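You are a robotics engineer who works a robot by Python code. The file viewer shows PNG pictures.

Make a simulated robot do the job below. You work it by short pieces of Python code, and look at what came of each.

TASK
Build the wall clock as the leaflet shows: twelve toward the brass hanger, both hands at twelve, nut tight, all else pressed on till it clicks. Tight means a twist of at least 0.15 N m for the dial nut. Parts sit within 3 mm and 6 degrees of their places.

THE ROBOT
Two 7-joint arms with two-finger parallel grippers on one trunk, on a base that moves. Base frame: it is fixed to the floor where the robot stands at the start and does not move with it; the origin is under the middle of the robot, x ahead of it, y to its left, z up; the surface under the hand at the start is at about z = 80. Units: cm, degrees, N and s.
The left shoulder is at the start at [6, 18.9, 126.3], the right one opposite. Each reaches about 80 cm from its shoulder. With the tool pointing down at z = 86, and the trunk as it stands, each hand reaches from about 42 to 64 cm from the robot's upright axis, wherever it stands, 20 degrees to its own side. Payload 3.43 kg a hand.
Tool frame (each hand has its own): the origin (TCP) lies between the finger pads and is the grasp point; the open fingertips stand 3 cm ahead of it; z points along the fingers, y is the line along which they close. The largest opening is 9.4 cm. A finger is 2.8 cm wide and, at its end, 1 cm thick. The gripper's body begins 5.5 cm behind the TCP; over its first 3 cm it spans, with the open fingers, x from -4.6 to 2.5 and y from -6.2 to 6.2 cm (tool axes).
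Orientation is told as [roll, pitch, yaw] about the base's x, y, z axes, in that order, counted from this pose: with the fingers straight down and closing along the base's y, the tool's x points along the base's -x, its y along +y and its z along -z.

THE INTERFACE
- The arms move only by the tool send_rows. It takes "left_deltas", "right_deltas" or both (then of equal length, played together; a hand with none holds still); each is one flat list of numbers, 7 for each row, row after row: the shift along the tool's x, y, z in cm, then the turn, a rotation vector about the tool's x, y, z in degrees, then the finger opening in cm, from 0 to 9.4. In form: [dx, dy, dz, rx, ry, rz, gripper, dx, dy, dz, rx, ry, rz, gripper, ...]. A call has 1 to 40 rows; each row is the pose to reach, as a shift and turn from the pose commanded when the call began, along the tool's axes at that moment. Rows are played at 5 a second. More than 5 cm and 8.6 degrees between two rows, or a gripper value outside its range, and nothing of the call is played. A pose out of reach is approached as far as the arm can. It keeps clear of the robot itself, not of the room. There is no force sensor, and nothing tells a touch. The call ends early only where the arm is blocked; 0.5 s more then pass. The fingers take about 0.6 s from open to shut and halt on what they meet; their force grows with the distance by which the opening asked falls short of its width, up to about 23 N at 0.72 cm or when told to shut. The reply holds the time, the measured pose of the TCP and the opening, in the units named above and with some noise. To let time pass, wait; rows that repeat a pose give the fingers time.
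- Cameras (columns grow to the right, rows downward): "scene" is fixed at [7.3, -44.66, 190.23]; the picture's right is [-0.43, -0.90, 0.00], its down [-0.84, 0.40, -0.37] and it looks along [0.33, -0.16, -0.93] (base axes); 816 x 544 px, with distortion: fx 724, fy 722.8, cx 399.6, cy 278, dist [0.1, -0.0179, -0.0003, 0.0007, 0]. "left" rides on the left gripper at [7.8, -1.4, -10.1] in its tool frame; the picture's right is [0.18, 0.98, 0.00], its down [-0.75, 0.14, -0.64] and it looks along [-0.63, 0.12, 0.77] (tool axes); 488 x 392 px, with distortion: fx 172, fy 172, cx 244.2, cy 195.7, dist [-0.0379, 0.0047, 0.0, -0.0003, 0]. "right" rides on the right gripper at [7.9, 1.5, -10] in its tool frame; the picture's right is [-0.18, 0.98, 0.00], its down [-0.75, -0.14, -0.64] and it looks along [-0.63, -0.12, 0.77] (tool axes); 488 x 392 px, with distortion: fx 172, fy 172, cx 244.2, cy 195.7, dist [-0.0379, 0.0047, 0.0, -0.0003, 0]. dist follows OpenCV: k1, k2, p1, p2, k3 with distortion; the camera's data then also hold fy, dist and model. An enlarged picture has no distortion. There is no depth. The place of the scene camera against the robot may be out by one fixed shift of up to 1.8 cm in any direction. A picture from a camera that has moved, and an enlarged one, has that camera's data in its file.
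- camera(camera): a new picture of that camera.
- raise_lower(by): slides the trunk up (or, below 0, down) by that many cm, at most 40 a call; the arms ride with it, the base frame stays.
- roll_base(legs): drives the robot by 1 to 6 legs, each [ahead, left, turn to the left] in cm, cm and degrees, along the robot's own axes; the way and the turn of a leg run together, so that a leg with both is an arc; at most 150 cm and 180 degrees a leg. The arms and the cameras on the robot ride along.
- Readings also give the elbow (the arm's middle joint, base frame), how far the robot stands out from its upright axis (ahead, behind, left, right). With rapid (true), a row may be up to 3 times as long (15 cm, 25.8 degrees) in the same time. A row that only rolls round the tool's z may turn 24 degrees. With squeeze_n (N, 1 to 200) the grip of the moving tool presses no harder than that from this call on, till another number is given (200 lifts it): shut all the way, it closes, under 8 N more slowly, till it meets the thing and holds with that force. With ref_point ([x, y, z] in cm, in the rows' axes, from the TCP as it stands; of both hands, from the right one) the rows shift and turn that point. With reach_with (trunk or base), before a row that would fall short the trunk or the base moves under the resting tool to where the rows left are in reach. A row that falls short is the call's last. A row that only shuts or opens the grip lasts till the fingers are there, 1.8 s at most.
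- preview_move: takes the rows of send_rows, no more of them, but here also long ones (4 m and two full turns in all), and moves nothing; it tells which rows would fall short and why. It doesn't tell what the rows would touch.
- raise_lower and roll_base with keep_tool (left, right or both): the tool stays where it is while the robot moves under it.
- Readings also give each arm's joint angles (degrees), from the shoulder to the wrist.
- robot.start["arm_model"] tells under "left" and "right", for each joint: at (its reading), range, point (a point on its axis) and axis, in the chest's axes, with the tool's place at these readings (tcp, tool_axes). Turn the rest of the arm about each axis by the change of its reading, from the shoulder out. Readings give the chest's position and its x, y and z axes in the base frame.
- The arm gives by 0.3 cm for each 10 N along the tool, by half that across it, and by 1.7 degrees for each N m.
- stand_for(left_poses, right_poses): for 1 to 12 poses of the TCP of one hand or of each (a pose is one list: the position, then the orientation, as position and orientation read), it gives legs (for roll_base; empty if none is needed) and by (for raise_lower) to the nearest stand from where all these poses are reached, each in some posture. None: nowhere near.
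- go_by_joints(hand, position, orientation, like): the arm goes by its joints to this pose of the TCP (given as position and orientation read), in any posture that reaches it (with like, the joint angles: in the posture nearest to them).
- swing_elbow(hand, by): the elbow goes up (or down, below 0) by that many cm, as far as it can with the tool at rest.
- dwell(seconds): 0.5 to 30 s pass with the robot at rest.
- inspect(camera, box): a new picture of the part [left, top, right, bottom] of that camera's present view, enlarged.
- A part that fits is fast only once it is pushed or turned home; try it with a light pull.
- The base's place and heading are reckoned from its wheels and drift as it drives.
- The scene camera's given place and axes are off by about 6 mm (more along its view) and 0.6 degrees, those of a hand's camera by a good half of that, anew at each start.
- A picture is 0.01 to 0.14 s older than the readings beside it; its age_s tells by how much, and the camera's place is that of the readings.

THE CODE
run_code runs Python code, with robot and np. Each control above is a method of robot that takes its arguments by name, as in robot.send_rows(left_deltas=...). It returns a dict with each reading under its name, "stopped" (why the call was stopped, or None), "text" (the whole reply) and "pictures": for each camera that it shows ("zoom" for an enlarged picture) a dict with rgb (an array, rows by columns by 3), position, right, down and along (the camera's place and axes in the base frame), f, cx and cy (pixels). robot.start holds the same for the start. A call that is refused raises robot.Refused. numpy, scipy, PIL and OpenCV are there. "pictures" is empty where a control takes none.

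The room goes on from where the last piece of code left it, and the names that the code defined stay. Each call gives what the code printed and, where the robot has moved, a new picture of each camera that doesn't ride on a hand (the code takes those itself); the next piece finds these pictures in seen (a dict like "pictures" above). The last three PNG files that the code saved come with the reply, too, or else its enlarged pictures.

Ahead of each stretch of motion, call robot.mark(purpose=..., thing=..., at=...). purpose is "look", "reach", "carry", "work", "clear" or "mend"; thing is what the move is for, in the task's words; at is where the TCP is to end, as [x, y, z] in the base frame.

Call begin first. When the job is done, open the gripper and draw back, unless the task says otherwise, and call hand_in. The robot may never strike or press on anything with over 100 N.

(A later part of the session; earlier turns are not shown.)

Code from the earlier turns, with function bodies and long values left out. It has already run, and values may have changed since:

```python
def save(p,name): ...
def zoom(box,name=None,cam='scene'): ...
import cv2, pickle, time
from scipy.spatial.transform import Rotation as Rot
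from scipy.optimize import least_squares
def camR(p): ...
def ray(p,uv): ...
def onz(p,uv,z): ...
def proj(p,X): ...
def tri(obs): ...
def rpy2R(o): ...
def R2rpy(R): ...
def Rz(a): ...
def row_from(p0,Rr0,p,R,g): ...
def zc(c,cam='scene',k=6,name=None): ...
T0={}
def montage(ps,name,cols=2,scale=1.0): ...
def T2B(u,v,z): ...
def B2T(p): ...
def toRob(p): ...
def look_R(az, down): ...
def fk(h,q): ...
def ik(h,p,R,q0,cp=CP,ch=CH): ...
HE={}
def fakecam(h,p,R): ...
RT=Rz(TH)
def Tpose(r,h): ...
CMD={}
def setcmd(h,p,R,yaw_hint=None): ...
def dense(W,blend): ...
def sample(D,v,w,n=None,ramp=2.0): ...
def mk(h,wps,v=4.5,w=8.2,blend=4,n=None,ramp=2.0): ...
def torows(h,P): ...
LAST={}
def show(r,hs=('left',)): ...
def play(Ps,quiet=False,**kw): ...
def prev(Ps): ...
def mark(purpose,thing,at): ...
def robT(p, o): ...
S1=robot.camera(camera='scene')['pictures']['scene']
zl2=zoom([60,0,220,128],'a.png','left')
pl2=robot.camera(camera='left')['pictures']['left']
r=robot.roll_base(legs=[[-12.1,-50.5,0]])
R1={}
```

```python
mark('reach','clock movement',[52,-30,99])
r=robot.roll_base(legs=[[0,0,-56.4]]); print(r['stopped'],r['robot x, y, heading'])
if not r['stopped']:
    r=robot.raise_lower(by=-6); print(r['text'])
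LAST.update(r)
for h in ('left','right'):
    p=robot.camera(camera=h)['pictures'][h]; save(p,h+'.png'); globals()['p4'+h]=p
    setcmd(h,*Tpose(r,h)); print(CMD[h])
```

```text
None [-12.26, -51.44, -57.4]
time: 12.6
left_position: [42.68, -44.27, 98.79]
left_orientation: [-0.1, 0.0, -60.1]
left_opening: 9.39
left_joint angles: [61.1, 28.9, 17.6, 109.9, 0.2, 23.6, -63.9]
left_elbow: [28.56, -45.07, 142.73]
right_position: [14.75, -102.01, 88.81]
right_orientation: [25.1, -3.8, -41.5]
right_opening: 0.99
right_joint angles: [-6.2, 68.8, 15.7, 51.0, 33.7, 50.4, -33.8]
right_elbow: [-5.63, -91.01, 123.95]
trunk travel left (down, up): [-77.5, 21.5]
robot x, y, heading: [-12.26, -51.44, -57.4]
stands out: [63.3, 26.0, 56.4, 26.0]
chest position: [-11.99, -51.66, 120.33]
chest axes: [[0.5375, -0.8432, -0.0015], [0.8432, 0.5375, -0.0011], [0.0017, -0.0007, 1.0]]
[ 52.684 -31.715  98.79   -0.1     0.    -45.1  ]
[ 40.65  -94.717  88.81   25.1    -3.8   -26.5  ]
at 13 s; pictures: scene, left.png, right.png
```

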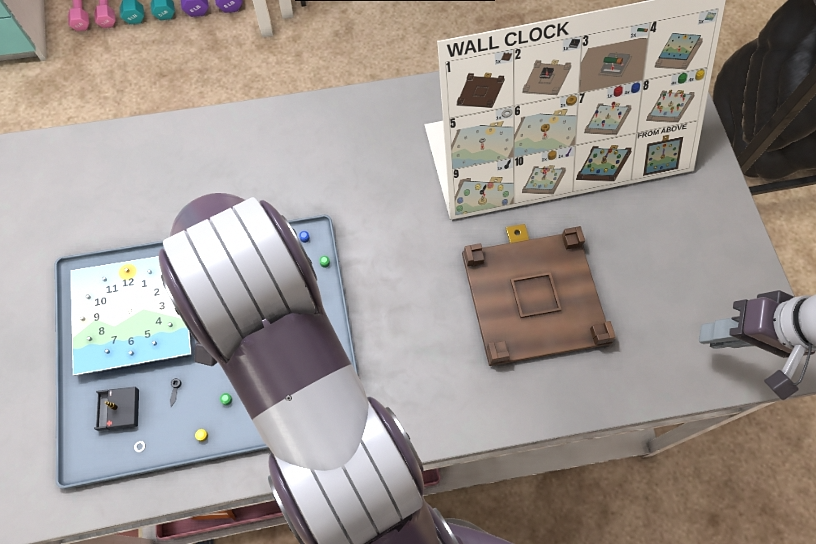

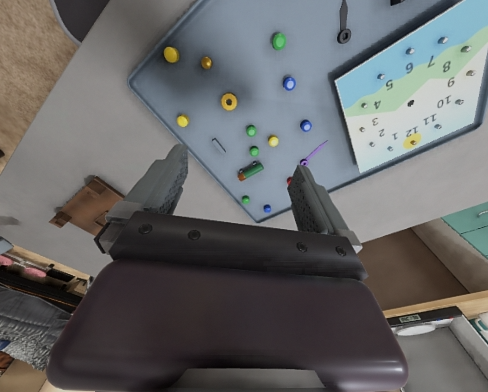

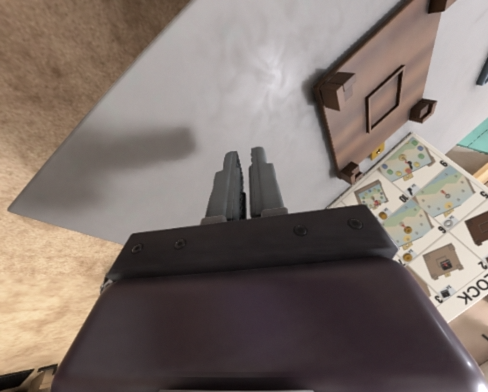

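```python
COR={'left':np.zeros(6),'right':np.zeros(6),'scene':np.zeros(6)}   # shift (cm) and turn (deg) in the camera's own axes
def orth(R):
    U,_,Vt=np.linalg.svd(R); return U@Vt
def tc(p,cam,cor=None):
    # picture -> corrected camera in table axes
    c=COR[cam] if cor is None else cor
    R=RT.T@orth(camR(p)); o=RT.T@np.array(p['position'],float)+R@c[:3]
    R=R@Rot.from_rotvec(c[3:],degrees=True).as_matrix()
    d=dict(p); d.update(position=o,right=R[:,0],down=R[:,1],along=R[:,2],raw=p,cam=cam); return d
def full(cam): return tc(robot.camera(camera=cam)['pictures'][cam],cam)
def tile(cam,X,k=6,F=None):
    F=F or full(cam); uv=proj(F,X); return tc(zc(uv,cam,k),cam)
def ortho(p,c,half,z,res=0.02,ang=0):
    # picture laid on the level plane z; up = +u (turned by ang), left = +v
    n=int(round(2*half/res)); a=(n-1)/2-np.arange(n); U,V=np.meshgrid(a*res,a*res,indexing='ij')
    X=np.c_[U.ravel(),V.ravel(),np.zeros(n*n)]@Rz(ang).T+[c[0],c[1],z]
    uv=proj(p,X).astype(np.float32).reshape(n,n,2)
    return cv2.remap(np.asarray(p['rgb']).astype(np.uint8),uv[...,0],uv[...,1],cv2.INTER_LINEAR)
S1t=tc(S1,'scene')
pix={'red':(260,266),'b1':(304,236),'b2':(225,324),'b3':(228,367),'g1':(324,261),'g2':(285,319),'g3':(278,340),'g4':(225,399),'y1':(262,322),'y2':(337,376),'y3':(201,434),'y4':(312,426)}
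L4=tc(p4left,'left')
for k,uv in {'y4':(172,55),'y2':(183,121),'g4':(279,41),'b3':(290,84),'b2':(306,126),'b1':(268,209),'g1':(246,200)}.items():
    print(k,onz(S1t,pix[k],81),onz(L4,uv,81),onz(L4,uv,81)-onz(S1t,pix[k],81))
```

```text
y4 [ 40.148 -31.829  81.   ] [ 40.935 -34.669  81.   ] [ 0.787 -2.84   0.   ]
y2 [ 47.01  -36.589  81.   ] [ 47.486 -39.597  81.   ] [ 0.476 -3.007  0.   ]
g4 [ 46.566 -19.477  81.   ] [ 47.48  -22.825  81.   ] [ 0.913 -3.349  0.   ]
b3 [ 51.44  -20.344  81.   ] [ 52.416 -23.706  81.   ] [ 0.975 -3.362  0.   ]
b2 [ 58.471 -20.495  81.   ] [ 59.097 -24.072  81.   ] [ 0.626 -3.577  0.   ]
b1 [ 71.476 -34.666  81.   ] [ 71.708 -38.144  81.   ] [ 0.232 -3.478  0.   ]
g1 [ 66.424 -37.291  81.   ] [ 66.643 -40.717  81.   ] [ 0.219 -3.426  0.   ]
at 13 s; pictures: none, as the robot has not moved
```

```python
Rs=RT.T@orth(camR(S1)); COR['scene'][:3]=Rs.T@np.array([0.6,-3.3,0])
S1t=tc(S1,'scene')
CAP={k:onz(S1t,v,81)[:2] for k,v in pix.items()}
def rt(p): return tc(p['raw'],p['cam'])
ST={k:tc(p,'scene') for k,p in T0.items()}
def inside(p,X,m=0):
    c=(np.atleast_2d(X)-p['position'])@camR(p)
    if c[:,2].min()<1: return False
    uv=np.atleast_2d(proj(p,X)); H,W=p['rgb'].shape[:2]
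    return bool((uv>m).all() and (uv[:,0]<W-m).all() and (uv[:,1]<H-m).all())
VIEWS={}
def snap(name,pts,cam='left',k=6,margin=70):
    F=full(cam); tiles=[]
    for X in pts:
        if not inside(F,X,4): continue
        c=(np.array(X)-F['position'])@camR(F)
        if np.hypot(c[0],c[1])/c[2]>1.9: continue
        if any(inside(t,X,margin) for t in tiles): continue
        tiles.append(tile(cam,X,k,F))
    VIEWS[name]={'F':F,'tiles':tiles,'cam':cam,'read':{k:v for k,v in LAST.items() if k!='pictures'},'cmd':CMD[cam].copy() if cam in CMD else None}
    return VIEWS[name]
def best(V,X):
    b=None
    for t in V['tiles']:
        if not inside(t,X): continue
        uv=proj(t,X); H,W=t['rgb'].shape[:2]; m=min(uv[0],uv[1],W-uv[0],H-uv[1])
        if b is None or m>b[0]: b=(m,t)
    return b[1] if b else None
def mosaic(V,c,half,z,res=0.02,ang=0):
    n=int(round(2*half/res)); a=(n-1)/2-np.arange(n); U,Vv=np.meshgrid(a*res,a*res,indexing='ij')
    X=np.c_[U.ravel(),Vv.ravel(),np.zeros(n*n)]@Rz(ang).T+[c[0],c[1],z]
    out=np.zeros((n,n,3),np.uint8); sc=np.full((n,n),-1e9)
    for t in ([V['F']] if V.get('F') else [])+V['tiles']:
        t=rt(t); cc=(X-t['position'])@camR(t)
        uv=proj(t,X).astype(np.float32).reshape(n,n,2); H,W=t['rgb'].shape[:2]
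        m=np.minimum(np.minimum(uv[...,0],W-1-uv[...,0]),np.minimum(uv[...,1],H-1-uv[...,1]))
        m=np.where((m>0)&(cc[:,2].reshape(n,n)>0.5),m*(1e-3 if 'dist' in t else 1),-1e9)
        im=cv2.remap(np.asarray(t['rgb']).astype(np.uint8),uv[...,0],uv[...,1],cv2.INTER_LINEAR)
        k=m>sc; out[k]=im[k]; sc=np.maximum(sc,m)
    return out
VIEWS['S0']={'F':S1t,'tiles':list(ST.values()),'cam':'scene'}
Dc=onz(ST['dialC'],(397,277),82.7); print(Dc)
dialpts=[Dc+[a,b,0] for a in (-5,0,5) for b in (-5,0,5)]+[Dc+[a,b,0] for a in (-8,8) for b in (-8,8)]
others={'nut':onz(S1t,(286,374),81),'hour':onz(S1t,(176,383),81),'min':onz(S1t,(239,285),81),'top':onz(S1t,(288,409),81),'washer':onz(S1t,(139,446),80.5),'batt':onz(S1t,(299,298),81.5),'mov':onz(S1t,(117,408),82)}
print(others)
allpts=[np.r_[v,81] for v in CAP.values()]+dialpts+list(others.values())
V=snap('L4',allpts); print(len(V['tiles']))
Pc=onz(ST['plC'],(408,272),81)
platepts=[Pc+[a,b,0] for a in (-2.8,2.8) for b in (-2.8,2.8)]+[Pc+[a,b,2] for a in (-8.5,8.5) for b in (-8.5,8.5)]+[Pc+[11,0,0]]
V=snap('R4',platepts,'right'); print(len(V['tiles']),Pc)
montage([mosaic(VIEWS['S0'],Dc,10,82.7,0.025),mosaic(VIEWS['L4'],Dc,10,82.7,0.025)],'a.png')
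montage([mosaic(VIEWS['S0'],Pc,13,81.3,0.0325),mosaic(VIEWS['R4'],Pc,13,81.3,0.0325)],'b.png')
```

```text
[63.179 -9.974 82.7  ]
{'nut': array([ 49.331, -32.241,  81.   ]), 'hour': array([ 50.981, -15.745,  81.   ]), 'min': array([ 65.267, -26.577,  81.   ]), 'top': array([ 43.923, -31.91 ,  81.   ]), 'washer': array([42.664, -9.822, 80.5  ]), 'batt': array([ 61.145, -35.796,  81.5  ]), 'mov': array([48.512, -7.371, 82.   ])}
21
5 [ 54.945 -72.959  81.   ]
at 13 s; pictures: a.png, b.png
```

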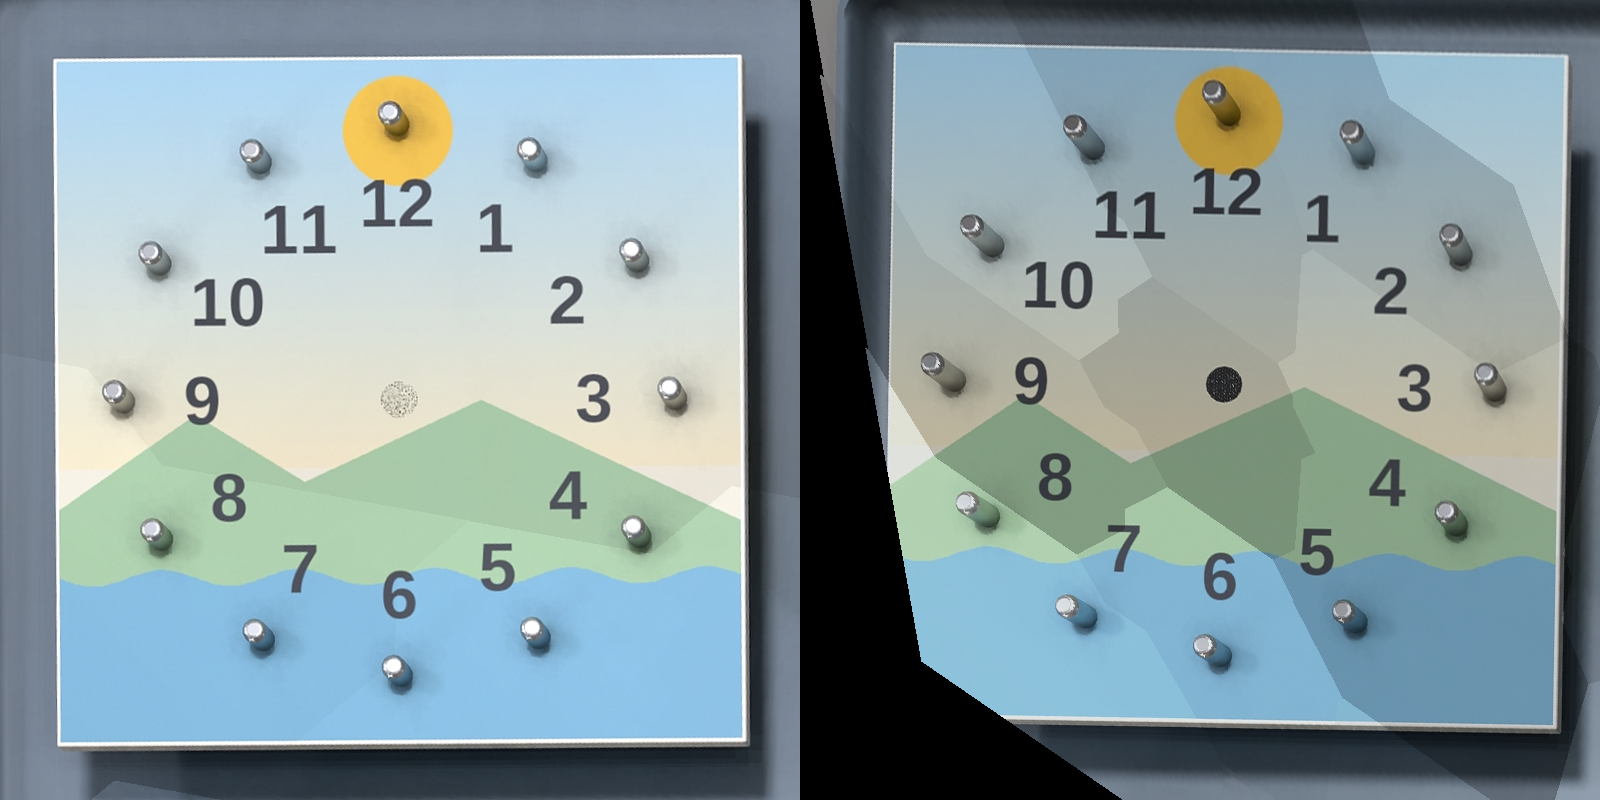

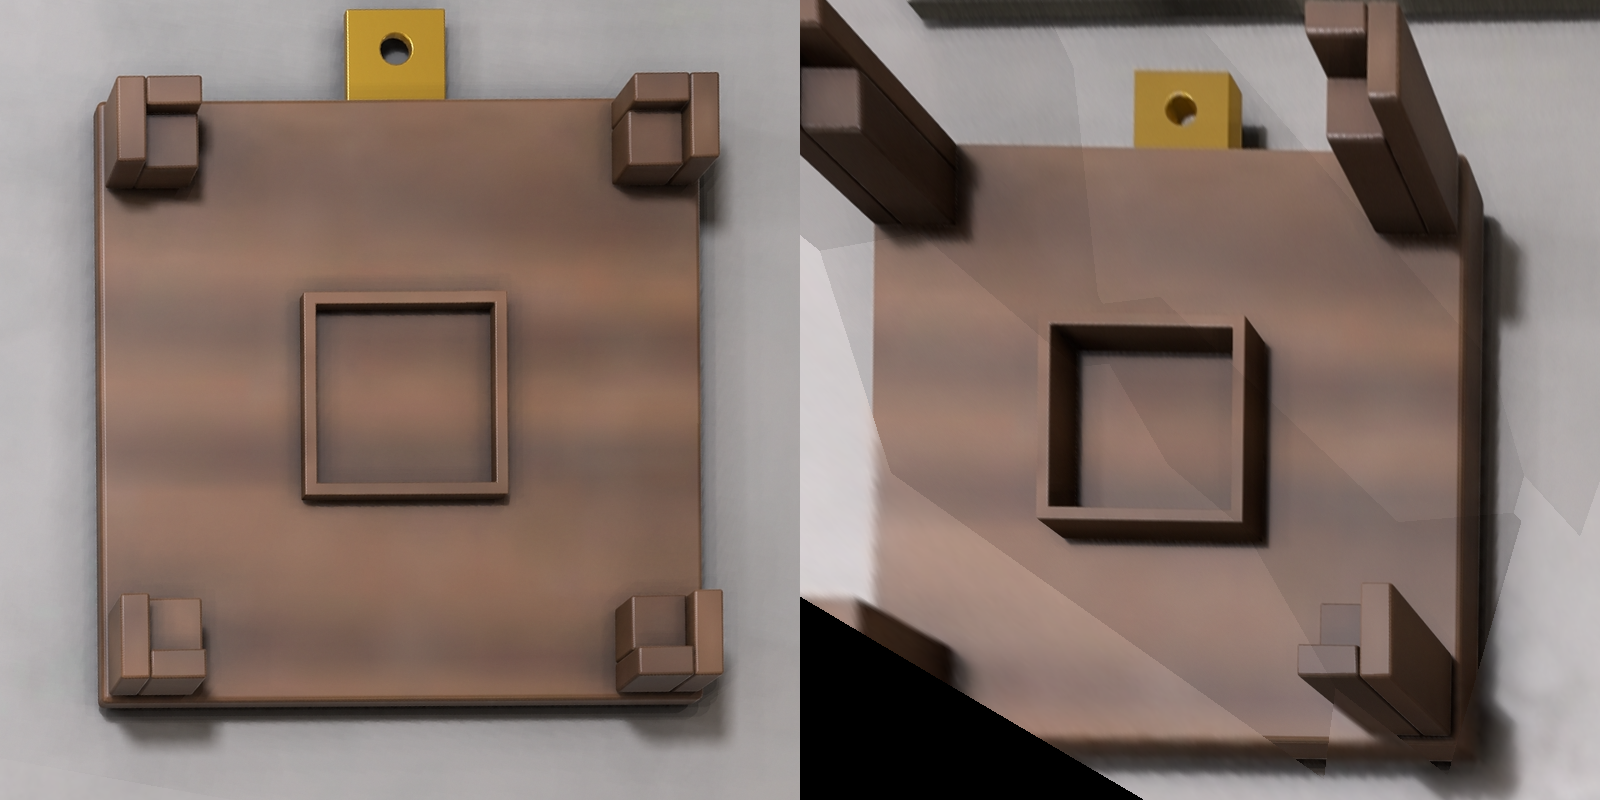

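```python
from scipy import ndimage as ndi
def colmask(rgb,col):
    a=cv2.GaussianBlur(np.asarray(rgb).astype(np.float32),(0,0),0.8)+4; R_,G_,B_=a[...,0],a[...,1],a[...,2]
    if col=='r': return (R_-np.maximum(G_,B_))/a.max(2)>0.25
    if col=='g': return (G_-np.maximum(R_,B_))/a.max(2)>0.10
    if col=='b': return (B_-R_)/a.max(2)>0.48
    if col=='y': return (np.minimum(R_,G_*1.3)-B_)/a.max(2)>0.25
    if col=='p': return (np.minimum(R_*1.25,B_)-G_)/a.max(2)>0.2
def planes_from_pts(t,uv,n=16):
    d=ray(t,uv)@camR(t); d0=d.mean(0); d0/=np.linalg.norm(d0)
    e1=np.cross([0,1.,0],d0); e1/=np.linalg.norm(e1); e2=np.cross(d0,e1)
    a=d@e1/(d@d0); b=d@e2/(d@d0); M=[]
    for th in np.arange(n)*2*np.pi/n:
        h=(a*np.cos(th)+b*np.sin(th)).max(); m=np.cos(th)*e1+np.sin(th)*e2-h*d0; M.append(m/np.linalg.norm(m))
    return np.array(M)
def blob(t,X,col,rad=1.3):
    m=colmask(t['rgb'],col); m=ndi.binary_opening(m,iterations=1)
    uv=proj(t,X); rp=np.linalg.norm(proj(t,X+rad*t['right'])-uv)
    lab,n=ndi.label(m)
    if n==0: return None
    yy,xx=np.mgrid[:m.shape[0],:m.shape[1]]; near=(xx-uv[0])**2+(yy-uv[1])**2<(0.7*rp)**2
    cnt=np.bincount(lab[near].ravel(),minlength=n+1); cnt[0]=0
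    if cnt.max()<30: return None
    k=lab==cnt.argmax()
    if k[0].any() or k[-1].any() or k[:,0].any() or k[:,-1].any(): return None
    y,x=np.nonzero(k&~ndi.binary_erosion(k)); return np.c_[x,y].astype(float)
def cap_obs(V,X,col):
    V2={'tiles':[rt(t) for t in V['tiles']]}; t=best(V2,X)
    if t is None: return None
    b=blob(t,X,col)
    if b is None: return None
    return planes_from_pts(t,b)
def sil_res(M,o,R,xy,circles):
    m=M@R.T; hh=np.hypot(m[:,0],m[:,1])
    return np.max([m@(np.r_[xy,z]-o)+r*hh for r,z in circles],axis=0)
NUM0={12:(397,203),1:(497,229),2:(567,300),3:(594,398),4:(569,495),5:(497,567),6:(399,595),7:(300,567),8:(229,497),9:(202,400),10:(229,302),11:(300,230)}
NUM={k:np.array([(399.5-v[1])*0.025,(399.5-v[0])*0.025]) for k,v in NUM0.items()}   # dial's own axes: toward twelve, toward nine
def num_obs(V,X,ang=0,area=None,dbg=None):
    V2={'tiles':[rt(t) for t in V['tiles']]}; t=best(V2,X)
    if t is None: return None
    hw=1.25
    if not inside(t,np.array([X+Rz(ang)@[a,b,0] for a in (-.75,.75) for b in (-1.05,1.05)])): return None
    im=ortho(t,X,hw,X[2],0.01,ang); g=cv2.GaussianBlur(im[...,1].astype(np.float32),(0,0),1.5)
    g[im.sum(2)==0]=np.median(g)
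    bg=np.percentile(g,55); tx=np.percentile(g,4)
    if bg-tx<40: return None
    m=g<(bg+tx)/2; lab,n=ndi.label(m); keep=np.zeros_like(m)
    for i in range(1,n+1):
        k=lab==i
        if k.sum()<1500: continue
        if k[0].any() or k[-1].any() or k[:,0].any() or k[:,-1].any(): continue
        keep|=k
    if dbg is not None: dbg.append(np.where(keep[...,None],[255,0,0],im))
    if keep.sum()<1500: return None
    y,x=np.nonzero(keep); c=(len(g)-1)/2
    P=X+Rz(ang)@np.array([(c-y.mean())*0.01,(c-x.mean())*0.01,0])
    A=keep.sum()*1e-4
    if area is not None and abs(A/area-1)>0.17: return None
    d=camR(t).T@(P-t['position']); return d/np.linalg.norm(d),P,A
NA={}
for k in NUM:
    d,P,A=num_obs(VIEWS['S0'],Dc+np.r_[NUM[k],0]); NUM[k]=(P-Dc)[:2]; NA[k]=A
print({k:(v.round(2),round(NA[k],2)) for k,v in NUM.items()})
OBS={}
def measure(name,dial=None,caps=None):
    V=VIEWS[name]; o={'cap':{},'num':{}}
    for k in (caps if caps is not None else CAP):
        M=cap_obs(V,np.r_[CAP[k],81],k[0])
        if M is not None: o['cap'][k]=M
    if dial is not None:
        c,ang=dial
        for k in NUM:
            a=num_obs(V,c+Rz(ang)@np.r_[NUM[k],0],ang,NA[k])
            if a is not None:
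                a=num_obs(V,a[1],ang,NA[k])
                if a is not None: o['num'][k]=a[0]
    OBS[name]=o; print(name,list(o['cap']),list(o['num']))
measure('S0',(Dc,0)); measure('L4',(Dc+[0.35,-0.55,0],-1))
for nm in ('S0','L4'):
    F=rt(VIEWS[nm]['F']); ks=list(OBS[nm]['cap'])
    def f(x): return np.concatenate([sil_res(OBS[nm]['cap'][k],F['position'],camR(F),x[4+2*i:6+2*i],[(x[0],80.4),(x[0],80.4+x[1]),(x[2],80.4+x[3])]) for i,k in enumerate(ks)])
    s=least_squares(f,np.r_[0.8,0.9,0.45,1.1,np.concatenate([CAP[k] for k in ks])],loss='soft_l1',f_scale=0.02)
    print(nm,s.x[:4],np.abs(s.fun).reshape(-1,16).max(1))
```

```text
{12: (array([4.88, 0.02]), np.float64(0.9)), 1: (array([ 4.23, -2.38]), np.float64(0.42)), 2: (array([ 2.47, -4.19]), np.float64(0.49)), 3: (array([ 0.03, -4.9 ]), np.float64(0.49)), 4: (array([-2.4 , -4.25]), np.float64(0.5)), 5: (array([-4.18, -2.44]), np.float64(0.55)), 6: (array([-4.89,  0.04]), np.float64(0.56)), 7: (array([-4.1 ,  2.47]), np.float64(0.38)), 8: (array([-2.44,  4.27]), np.float64(0.59)), 9: (array([-0.01,  4.93]), np.float64(0.57)), 10: (array([2.41, 4.23]), np.float64(0.93)), 11: (array([4.19, 2.52]), np.float64(0.83))}
S0 ['red', 'b1', 'b2', 'b3', 'g1', 'g2', 'g3', 'g4', 'y1', 'y2', 'y3', 'y4'] [12, 1, 2, 3, 4, 5, 6, 7, 8, 9, 10, 11]
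L4 ['red', 'b1', 'b2', 'b3', 'g1', 'g2', 'g3', 'g4', 'y1', 'y2', 'y4'] [12, 1, 2, 3, 4, 5, 6, 7, 8, 9, 10, 11]
S0 [0.799 1.103 0.776 0.196] [0.061 0.069 0.056 0.073 0.048 0.036 0.026 0.05  0.059 0.049 0.035 0.039]
L4 [0.792 1.021 0.159 1.038] [0.952 0.037 0.069 0.086 0.021 0.023 0.017 0.048 0.027 0.021 0.035]
at 13 s; pictures: none, as the robot has not moved
```

```python
def go(wps,h='left',v=4.5,w=8.2,blend=4,n=None,ramp=2.0,quiet=False,hold=0,**kw):
    P=mk(h,wps,v,w,blend,n,ramp)
    if hold: P=np.r_[P,np.repeat(P[-1:],hold,0)]
    return play({h:P},quiet=quiet,**kw)
def fingerpts(h,g):
    p,R=Tpose(LAST,h); return [p+R@np.array([0,s*g/2,3]) for s in (-1,1)]
snapF=lambda nm: VIEWS[nm]['tiles'].extend([tile('left',X) for X in fingerpts('left',LAST['left_opening'])])
snapF('L4')
mark('reach','clock movement',[48.5,-8.3,91.5])
r=go([[48.5,-8.3,91.5,0,0,-90,7.4]])
V=snap('L5',allpts+[others['mov']+[a,b,c] for a in (-3,3) for b in (-3,3) for c in (-1.5,0)]+[others['mov']+[0,0,3]]); snapF('L5'); print(len(V['tiles']))
save(V['F'],'a.png')
montage([mosaic(VIEWS['S0'],others['mov'],5,82,0.0125),mosaic(V,others['mov'],5,82,0.0125)],'b.png')
montage(VIEWS['L4']['tiles'][-2:]+V['tiles'][-2:],'c.png')
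```

```text
left t 15.2 pos [48.09 -8.36 91.55] rpy [  0.2   0.1 -90. ] open 7.4 err [-0.41 -0.06  0.05] q [  92.   52.   13.   83.    0.   31. -140.] 
25
at 15 s; pictures: scene, a.png, b.png, c.png
```

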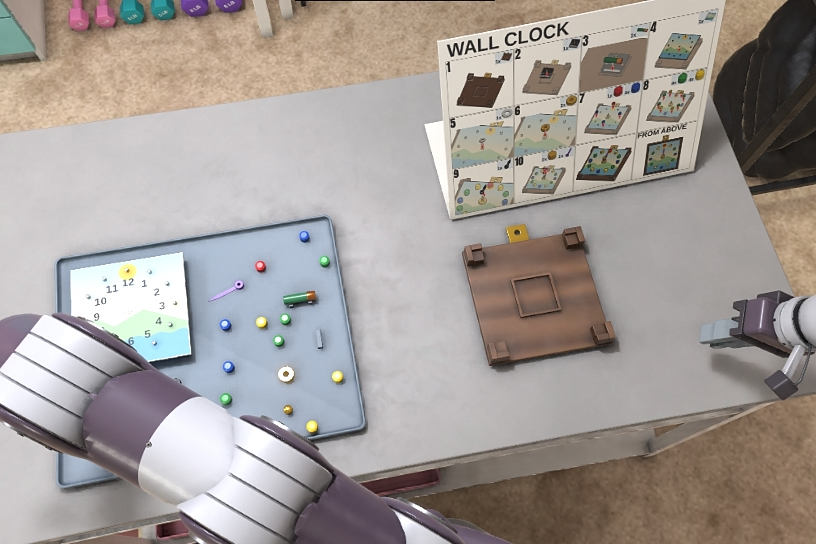

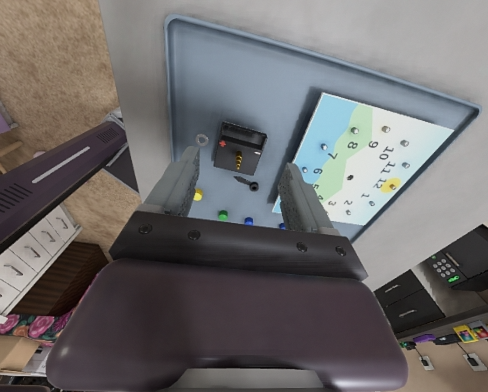

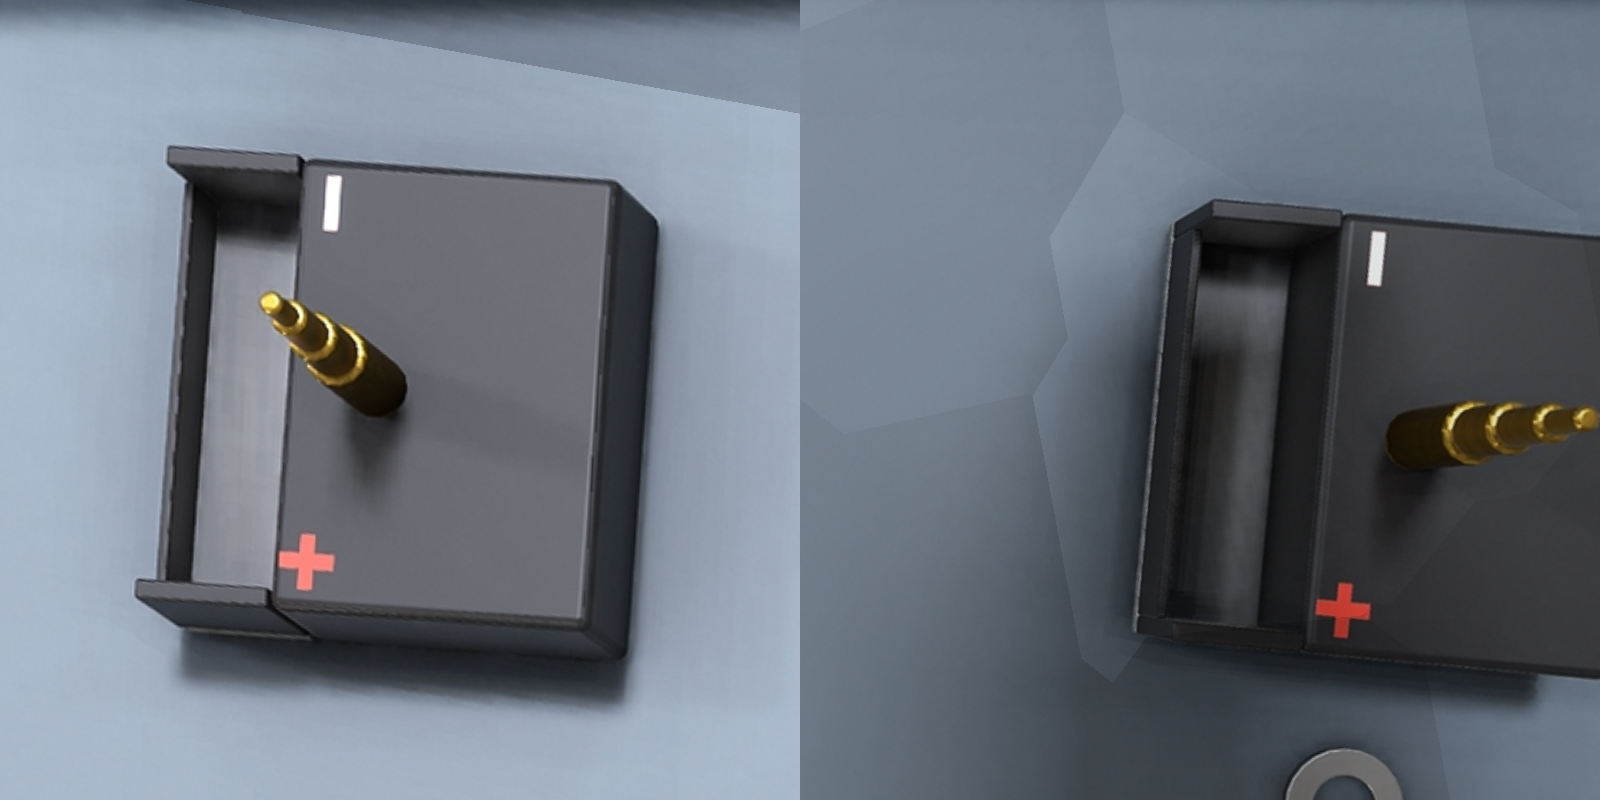

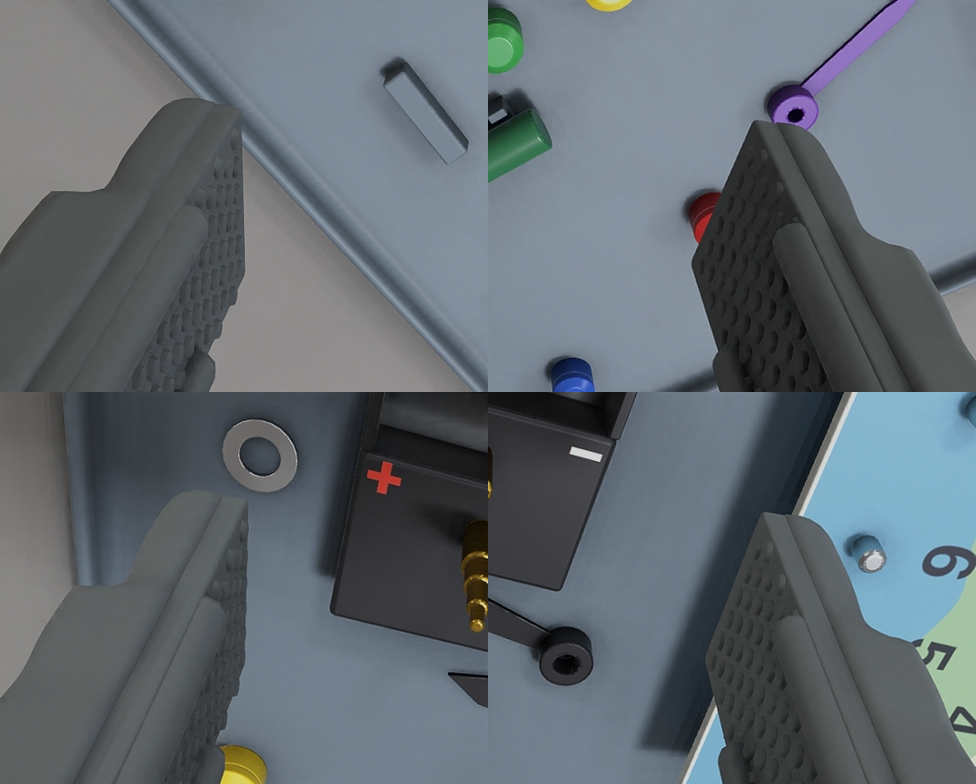

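```python
def camray(t,uv):
    d=ray(t,uv)[0]@camR(t); return d/np.linalg.norm(d)
def rayX(V,X):
    F=rt(V['F']); d=camR(F).T@(np.array(X)-F['position']); return d/np.linalg.norm(d)
def mpix(c,half,z,res,px,ang=0):
    n=int(round(2*half/res)); a=(n-1)/2
    return np.array([c[0],c[1],z])+Rz(ang)@np.array([(a-px[1])*res,(a-px[0])*res,0])
measure('L5',(Dc+[-0.5,-1.5,0],-1))
PT={}   # name -> list of (view, ray)
def addpt(name,view,d): PT.setdefault(name,[]).append((view,d))
m=others['mov']
for nm,a,b in [('plus',(306,562),(1343-800,610)),('minus',(332.5,203),(1377-800,259)),('tip',(270,301),(1586-800,418.5))]:
    addpt(nm,'S0',rayX(VIEWS['S0'],mpix(m,5,82,0.0125,a))); addpt(nm,'L5',rayX(VIEWS['L5'],mpix(m,5,82,0.0125,b)))
addpt('washer','S0',camray(ST['mov'],(405.5,475))); addpt('washer','L5',camray(VIEWS['L5']['tiles'][-2],(259.5,455-392)))
FING=[]  # (ray, sx, sy, opening)
for nm,g,a in [('L4',9.39,[(239,107),(245,273),(754-488,121),(692-488,263)]),('L5',7.4,[(247,497-392),(247,660-392),(762-488,514-392),(706-488,659-392)])]:
    T=VIEWS[nm]['tiles'][-2:]
    for i,(sx,sy) in enumerate([(1,-1),(-1,-1),(1,1),(-1,1)]): FING.append((camray(T[i//2],a[i]),sx,sy,g))
NOM={'left':(np.array([7.8,-1.4,-10.1]),None)}
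def he_samples(h):
    out=[]
    for nm,V in VIEWS.items():
        if V['cam']==h and 'read' in V:
            p,R=Tpose(V['read'],h); F=tc(V['F']['raw'],h,np.zeros(6)); out.append((R.T@(F['position']-p),R.T@camR(F)))
    return out
print([s[0] for s in he_samples('left')])
Rn=orth(np.mean([s[1] for s in he_samples('left')]+[HE['left'][1]],0)); print(Rn.T)
HEN=(np.array([7.77,-1.43,-10.1]),Rn)
def rawpose(V):
    p=V['F']['raw']; return RT.T@np.array(p['position'],float),RT.T@orth(camR(p))
def appl(o,R,c): return o+R@c[:3],R@Rot.from_rotvec(c[3:],degrees=True).as_matrix()
def perp(d,o,R,X):
    v=R.T@(X-o); dist=np.linalg.norm(v); e1=np.cross([0,1.,0],d); e1/=np.linalg.norm(e1); e2=np.cross(d,e1)
    return np.array([v@e1,v@e2])
class Pack:
    def __init__(s): s.k={}; s.x=[]
    def add(s,n,v): v=np.atleast_1d(np.array(v,float)); s.k[n]=slice(len(s.x),len(s.x)+len(v)); s.x+=list(v)
SOL={'shape':np.array([0.8,0.95,0.45,1.1]),'tz':np.array([80.4]),'dial':np.r_[Dc,0],'fw':np.array([1.4])}
def BA(views,verbose=True,sp=0.05,so=0.08):
    P=Pack(); P.add('left',COR['left']); P.add('scene',COR['scene'])
    for k in ('shape','tz','dial','fw'): P.add(k,SOL[k])
    for v in views:
        if VIEWS[v]['cam']!='scene': P.add('n'+v,SOL.get('n'+v,np.zeros(6)))
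    for k in CAP: P.add(k,CAP[k])
    for k in NUM: P.add(k,NUM[k])
    pts=[k for k in PT if sum(v in views for v,_ in PT[k])>=2]
    for k in pts:
        if k not in SOL:
            A=np.zeros((3,3));b=np.zeros(3)
            for v,d in PT[k]:
                F=rt(VIEWS[v]['F']); w=camR(F)@d; M=np.eye(3)-np.outer(w,w); A+=M; b+=M@F['position']
            SOL[k]=np.linalg.solve(A,b)
        P.add(k,SOL[k])
    raw={v:rawpose(VIEWS[v]) for v in views}; N0=np.array([NUM[k] for k in NUM]); Rsc=rawpose(VIEWS['S0'])[1]
    def f(x,parts=None):
        g=lambda k:x[P.k[k]]; out=[]
        def put(n,a):
            out.append(np.ravel(a))
            if parts is not None: parts.setdefault(n,[]).append(np.ravel(a))
        put('prior',g('left')/np.array([.25,.25,.25,.25,.25,.25]))
        put('prior',Rsc@g('scene')[:3]/np.array([5,5,1.2])); put('prior',Rsc@g('scene')[3:]/np.array([.45,.45,2]))
        pose={}
        for v in views:
            cam=VIEWS[v]['cam']
            if cam=='scene': pose[v]=appl(*raw[v],g('scene'))
            elif cam=='left':
                pose[v]=appl(*appl(*raw[v],g('n'+v)),g('left')); put('noise'+v,g('n'+v)/np.array([sp]*3+[so]*3))
            else: pose[v]=appl(*raw[v],g('n'+v)); put('prior',g('n'+v)/0.3)
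        r,h1,r2,h2=g('shape'); tz=g('tz')[0]; D=g('dial'); Rd=Rz(D[3])
        put('prior',[(r2-0.45)/0.03,(h2-h1-0.15)/0.1])
        for v in views:
            o,R=pose[v]; ob=OBS.get(v,{}); s=0.02 if VIEWS[v]['cam']=='scene' else 0.015
            for k,M in ob.get('cap',{}).items(): put(v+'cap',sil_res(M,o,R,g(k),[(r,tz),(r,tz+h1),(r2,tz+h2)])/(2.5*s))
            for k,d in ob.get('num',{}).items(): put(v+'num',perp(d,o,R,D[:3]+Rd@np.r_[g(k),0])/(0.7*s))
        N=np.array([g(k) for k in NUM]); put('gauge',(N-N0).mean(0)/0.001); put('gauge',[np.mean(N0[:,0]*N[:,1]-N0[:,1]*N[:,0])/0.005])
        for k in pts:
            for v,d in PT[k]:
                if v in views: put('pt',perp(d,*pose[v],g(k))/0.025)
        o,R=appl(*HEN,g('left'))
        for d,sx,sy,op in FING: put('fing',perp(d,o,R,np.array([sx*g('fw')[0],sy*op/2,3]))/0.05)
        return np.concatenate(out)
    s=least_squares(f,np.array(P.x),loss='soft_l1',f_scale=1.5,max_nfev=40)
    parts={}; f(s.x,parts); C=np.linalg.inv(s.jac.T@s.jac); sd=np.sqrt(np.diag(C))
    for k,sl in P.k.items():
        if k in ('left','scene'): COR[k]=s.x[sl].copy()
        elif k in CAP: CAP[k]=s.x[sl].copy()
        elif k in NUM: NUM[k]=s.x[sl].copy()
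        else: SOL[k]=s.x[sl].copy()
        if verbose and k not in NUM and (k not in CAP or verbose>1): print(k,s.x[sl],'+-',sd[sl].round(2))
    print({k:round(float(np.sqrt(np.mean(np.concatenate(v)**2))),2) for k,v in parts.items()})
    return parts
OBS['L4']['cap'].pop('red')
print({k:list(v['cap']) for k,v in OBS.items()})
OBS['L5']['cap']={k:v for k,v in OBS['L5']['cap'].items() if k in ('g4',)}
parts=BA(['S0','L4','L5'],2)
print(np.concatenate(parts['fing']))
```

```text
L5 ['b2', 'b3', 'g4', 'y3'] []
[array([  7.786,  -1.401, -10.038]), array([  7.912,  -1.22 , -10.221])]
[[ 0.185  0.983 -0.   ]
 [-0.753  0.141 -0.643]
 [-0.631  0.119  0.766]]
{'S0': ['red', 'b1', 'b2', 'b3', 'g1', 'g2', 'g3', 'g4', 'y1', 'y2', 'y3', 'y4'], 'L4': ['b1', 'b2', 'b3', 'g1', 'g2', 'g3', 'g4', 'y1', 'y2', 'y4'], 'L5': ['b2', 'b3', 'g4', 'y3']}
left [ 0.18  -0.011 -0.056 -0.082  0.036 -0.428] +- [0.05 0.04 0.07 0.12 0.16 0.17]
scene [1.429 0.192 2.179 0.468 0.697 0.741] +- [0.41 0.34 0.39 0.17 0.22 0.19]
shape [0.787 1.076 0.45  1.226] +- [0.01 0.03 0.03 0.1 ]
tz [80.334] +- [0.12]
dial [ 63.428 -10.367  82.57   -0.775] +- [0.11 0.08 0.16 0.2 ]
fw [1.334] +- [0.02]
nL4 [-0.02  -0.041  0.007 -0.015  0.105 -0.133] +- [0.05 0.06 0.05 0.08 0.11 0.12]
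nL5 [ 0.033  0.022 -0.023  0.018 -0.081  0.056] +- [0.05 0.05 0.05 0.08 0.09 0.09]
red [ 67.811 -30.389] +- [0.11 0.1 ]
b1 [ 71.751 -38.033] +- [0.13 0.13]
b2 [ 59.047 -23.913] +- [0.08 0.08]
b3 [ 52.306 -23.684] +- [0.06 0.08]
g1 [ 66.76  -40.582] +- [0.12 0.13]
g2 [ 58.207 -33.079] +- [0.08 0.1 ]
g3 [ 54.921 -31.595] +- [0.08 0.09]
g4 [ 47.503 -22.801] +- [0.06 0.08]
y1 [ 58.333 -29.422] +- [0.08 0.09]
y2 [ 47.552 -39.571] +- [0.08 0.12]
y3 [ 42.876 -18.878] +- [0.06 0.08]
y4 [ 40.923 -34.736] +- [0.08 0.11]
plus [46.169 -7.656 85.391] +- [0.07 0.07 0.12]
minus [49.934 -7.998 85.396] +- [0.11 0.07 0.12]
tip [48.059 -8.33  88.521] +- [0.1  0.07 0.1 ]
washer [43.228 -9.968 80.181] +- [0.07 0.08 0.13]
{'prior': 0.79, 'noiseL4': 0.95, 'noiseL5': 0.64, 'S0cap': 0.39, 'S0num': 0.21, 'L4cap': 0.49, 'L4num': 0.17, 'L5cap': 0.41, 'gauge': 0.0, 'pt': 5.2, 'fing': 0.42}
[ 0.585 -0.169 -0.119 -0.599  0.22   0.275 -0.308  0.268  0.628  0.475 -0.709  0.505  0.107 -0.198 -0.474 -0.259]
at 15 s; pictures: none, as the robot has not moved
```

```python
PTold={k:PT.pop(k) for k in ('plus','minus','tip')}
parts=BA(['S0','L4','L5'],0)
D=SOL['dial']; measure('L5',(D[:3],D[3])); OBS['L5']['cap']={k:v for k,v in OBS['L5']['cap'].items() if k in ('g4',)}
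parts=BA(['S0','L4','L5'],1)
mc=np.array([48.3,-10.3,82.0])
montage([mosaic(VIEWS['S0'],mc,8,82,0.02),mosaic(VIEWS['L5'],mc,8,82,0.02)],'a.png')
montage([mosaic(VIEWS['L5'],mc,4.5,82,0.01)],'b.png',cols=1)
```

```text
{'prior': 0.59, 'noiseL4': 0.15, 'noiseL5': 0.16, 'S0cap': 0.38, 'S0num': 0.17, 'L4cap': 0.48, 'L4num': 0.14, 'L5cap': 0.3, 'gauge': 0.0, 'pt': 0.01, 'fing': 0.41}
L5 ['b2', 'b3', 'g4', 'y3'] [12, 1, 2, 3, 6, 7, 8, 9, 10, 11]
left [ 0.158  0.026 -0.037  0.061  0.085 -0.25 ] +- [0.04 0.03 0.07 0.08 0.12 0.12]
scene [ 1.801 -0.276  2.046  0.184  0.552  1.073] +- [0.28 0.29 0.32 0.14 0.15 0.14]
shape [0.79  1.071 0.45  1.221] +- [0.   0.03 0.03 0.1 ]
tz [80.295] +- [0.1]
dial [ 63.577 -10.349  82.585  -1.133] +- [0.07 0.06 0.1  0.15]
fw [1.331] +- [0.02]
nL4 [-0.007 -0.005 -0.012 -0.007 -0.016 -0.011] +- [0.05 0.05 0.04 0.07 0.07 0.06]
nL5 [ 0.014  0.     0.004  0.017  0.027 -0.003] +- [0.05 0.05 0.04 0.07 0.07 0.06]
washer [43.301 -9.859 80.327] +- [0.06 0.06 0.11]
{'prior': 0.57, 'noiseL4': 0.16, 'noiseL5': 0.2, 'S0cap': 0.38, 'S0num': 0.19, 'L4cap': 0.49, 'L4num': 0.17, 'L5cap': 0.3, 'L5num': 0.24, 'gauge': 0.0, 'pt': 0.06, 'fing': 0.41}
at 15 s; pictures: a.png, b.png
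```

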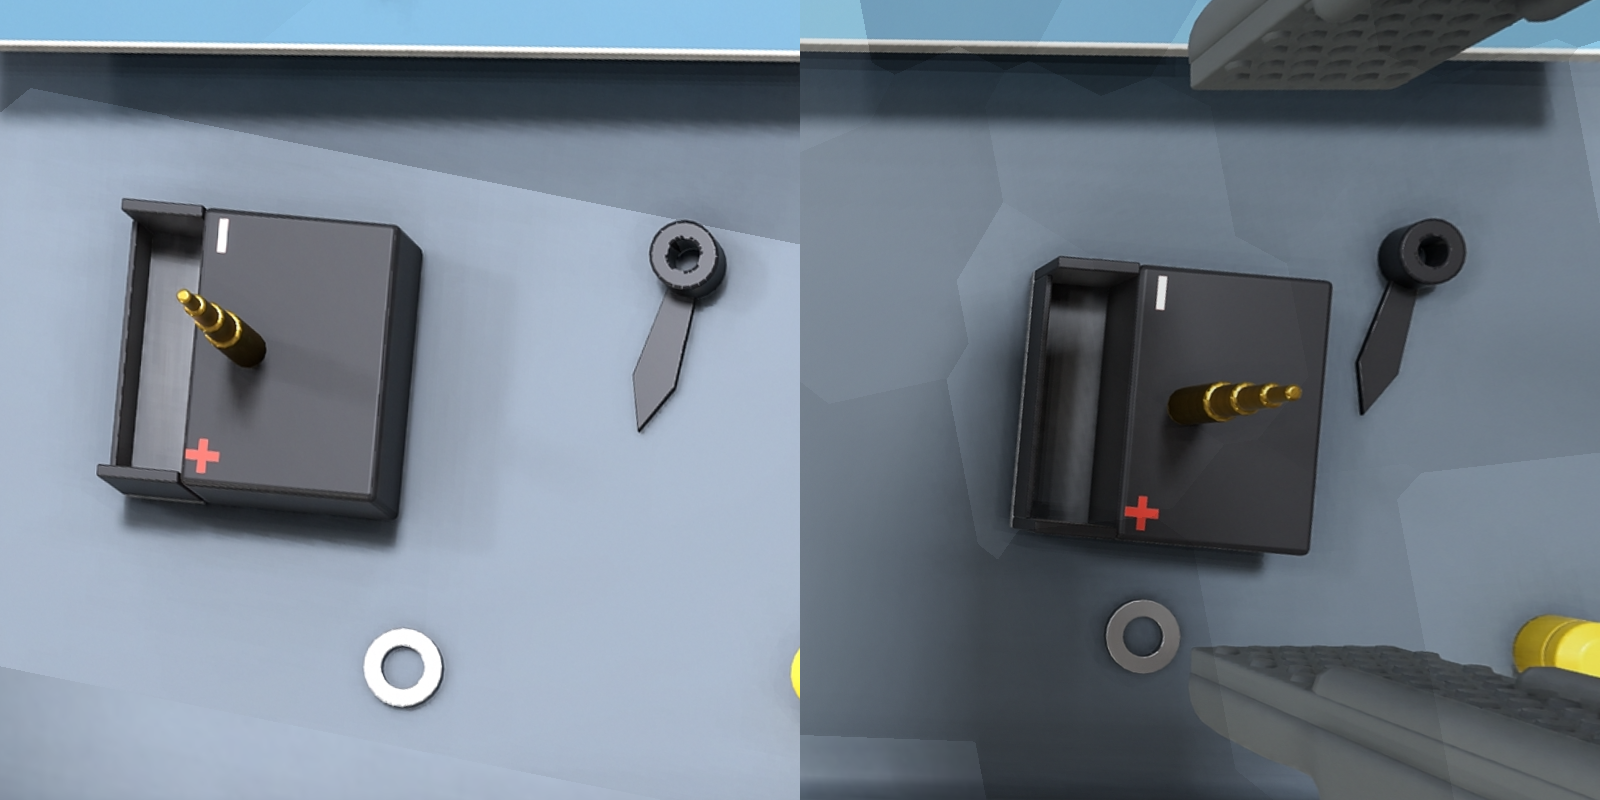

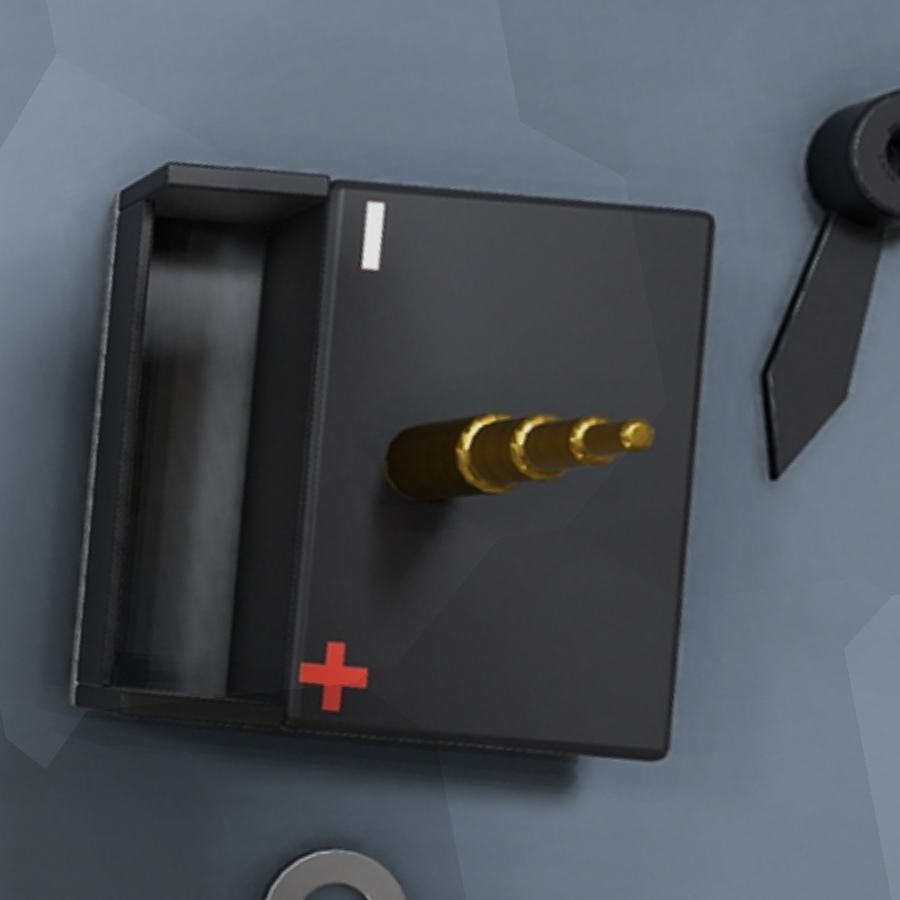

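```python
def tcp(h='left',F=None):
    F=F or full(h); p=F['raw']; o=RT.T@np.array(p['position'],float); Rc=RT.T@orth(camR(p))
    R=Rc@HEN[1].T; return o-R@HEN[0],R
def pose6(h='left',F=None):
    p,R=tcp(h,F); o=R2rpy(R); o[2]+=360*np.round((CMD[h][5]-o[2])/360); return np.r_[p,o]
def sync():
    a=pose6(); print('sync',a,'was off',a-CMD['left']); CMD['left']=a; return a
def lag():
    a=pose6(); print('at',a,'lag',a-CMD['left'],'open',LAST['left_opening']); return a
sync()
mark('reach','clock movement',[48.15,-10.05,84.15])
r=go([[48.15,-10.05,88.5,0,0,-95,7.0],[48.15,-10.05,84.15,0,0,-95,7.0]],v=3,blend=2)
lag()
mpts=[mc+[a,b,c] for a in (-3,3) for b in (-3,3) for c in (-1.5,0)]+[mc+[0,0,3],mc]
V=snap('L6',mpts+dialpts+[np.r_[SOL['washer']]]); snapF('L6')
save(V['F'],'a.png')
montage([mosaic(V,mc,4.5,81.9,0.01)],'b.png',cols=1)
```

```text
sync [ 48.287  -8.209  91.664   0.161   0.15  -90.057] was off [-0.213  0.091  0.164  0.161  0.15  -0.057]
left t 16.8 pos [ 48.14 -10.11  84.14] rpy [ -0.3   0.1 -95.1] open 6.98 err [-0.01 -0.06 -0.01] q [  91.   61.   16.   80.   -1.   23. -142.] 
at [ 48.227 -10.142  84.196  -0.322   0.192 -95.043] lag [ 0.077 -0.092  0.046 -0.322  0.192 -0.043] open 6.98
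at 17 s; pictures: scene, a.png, b.png
```

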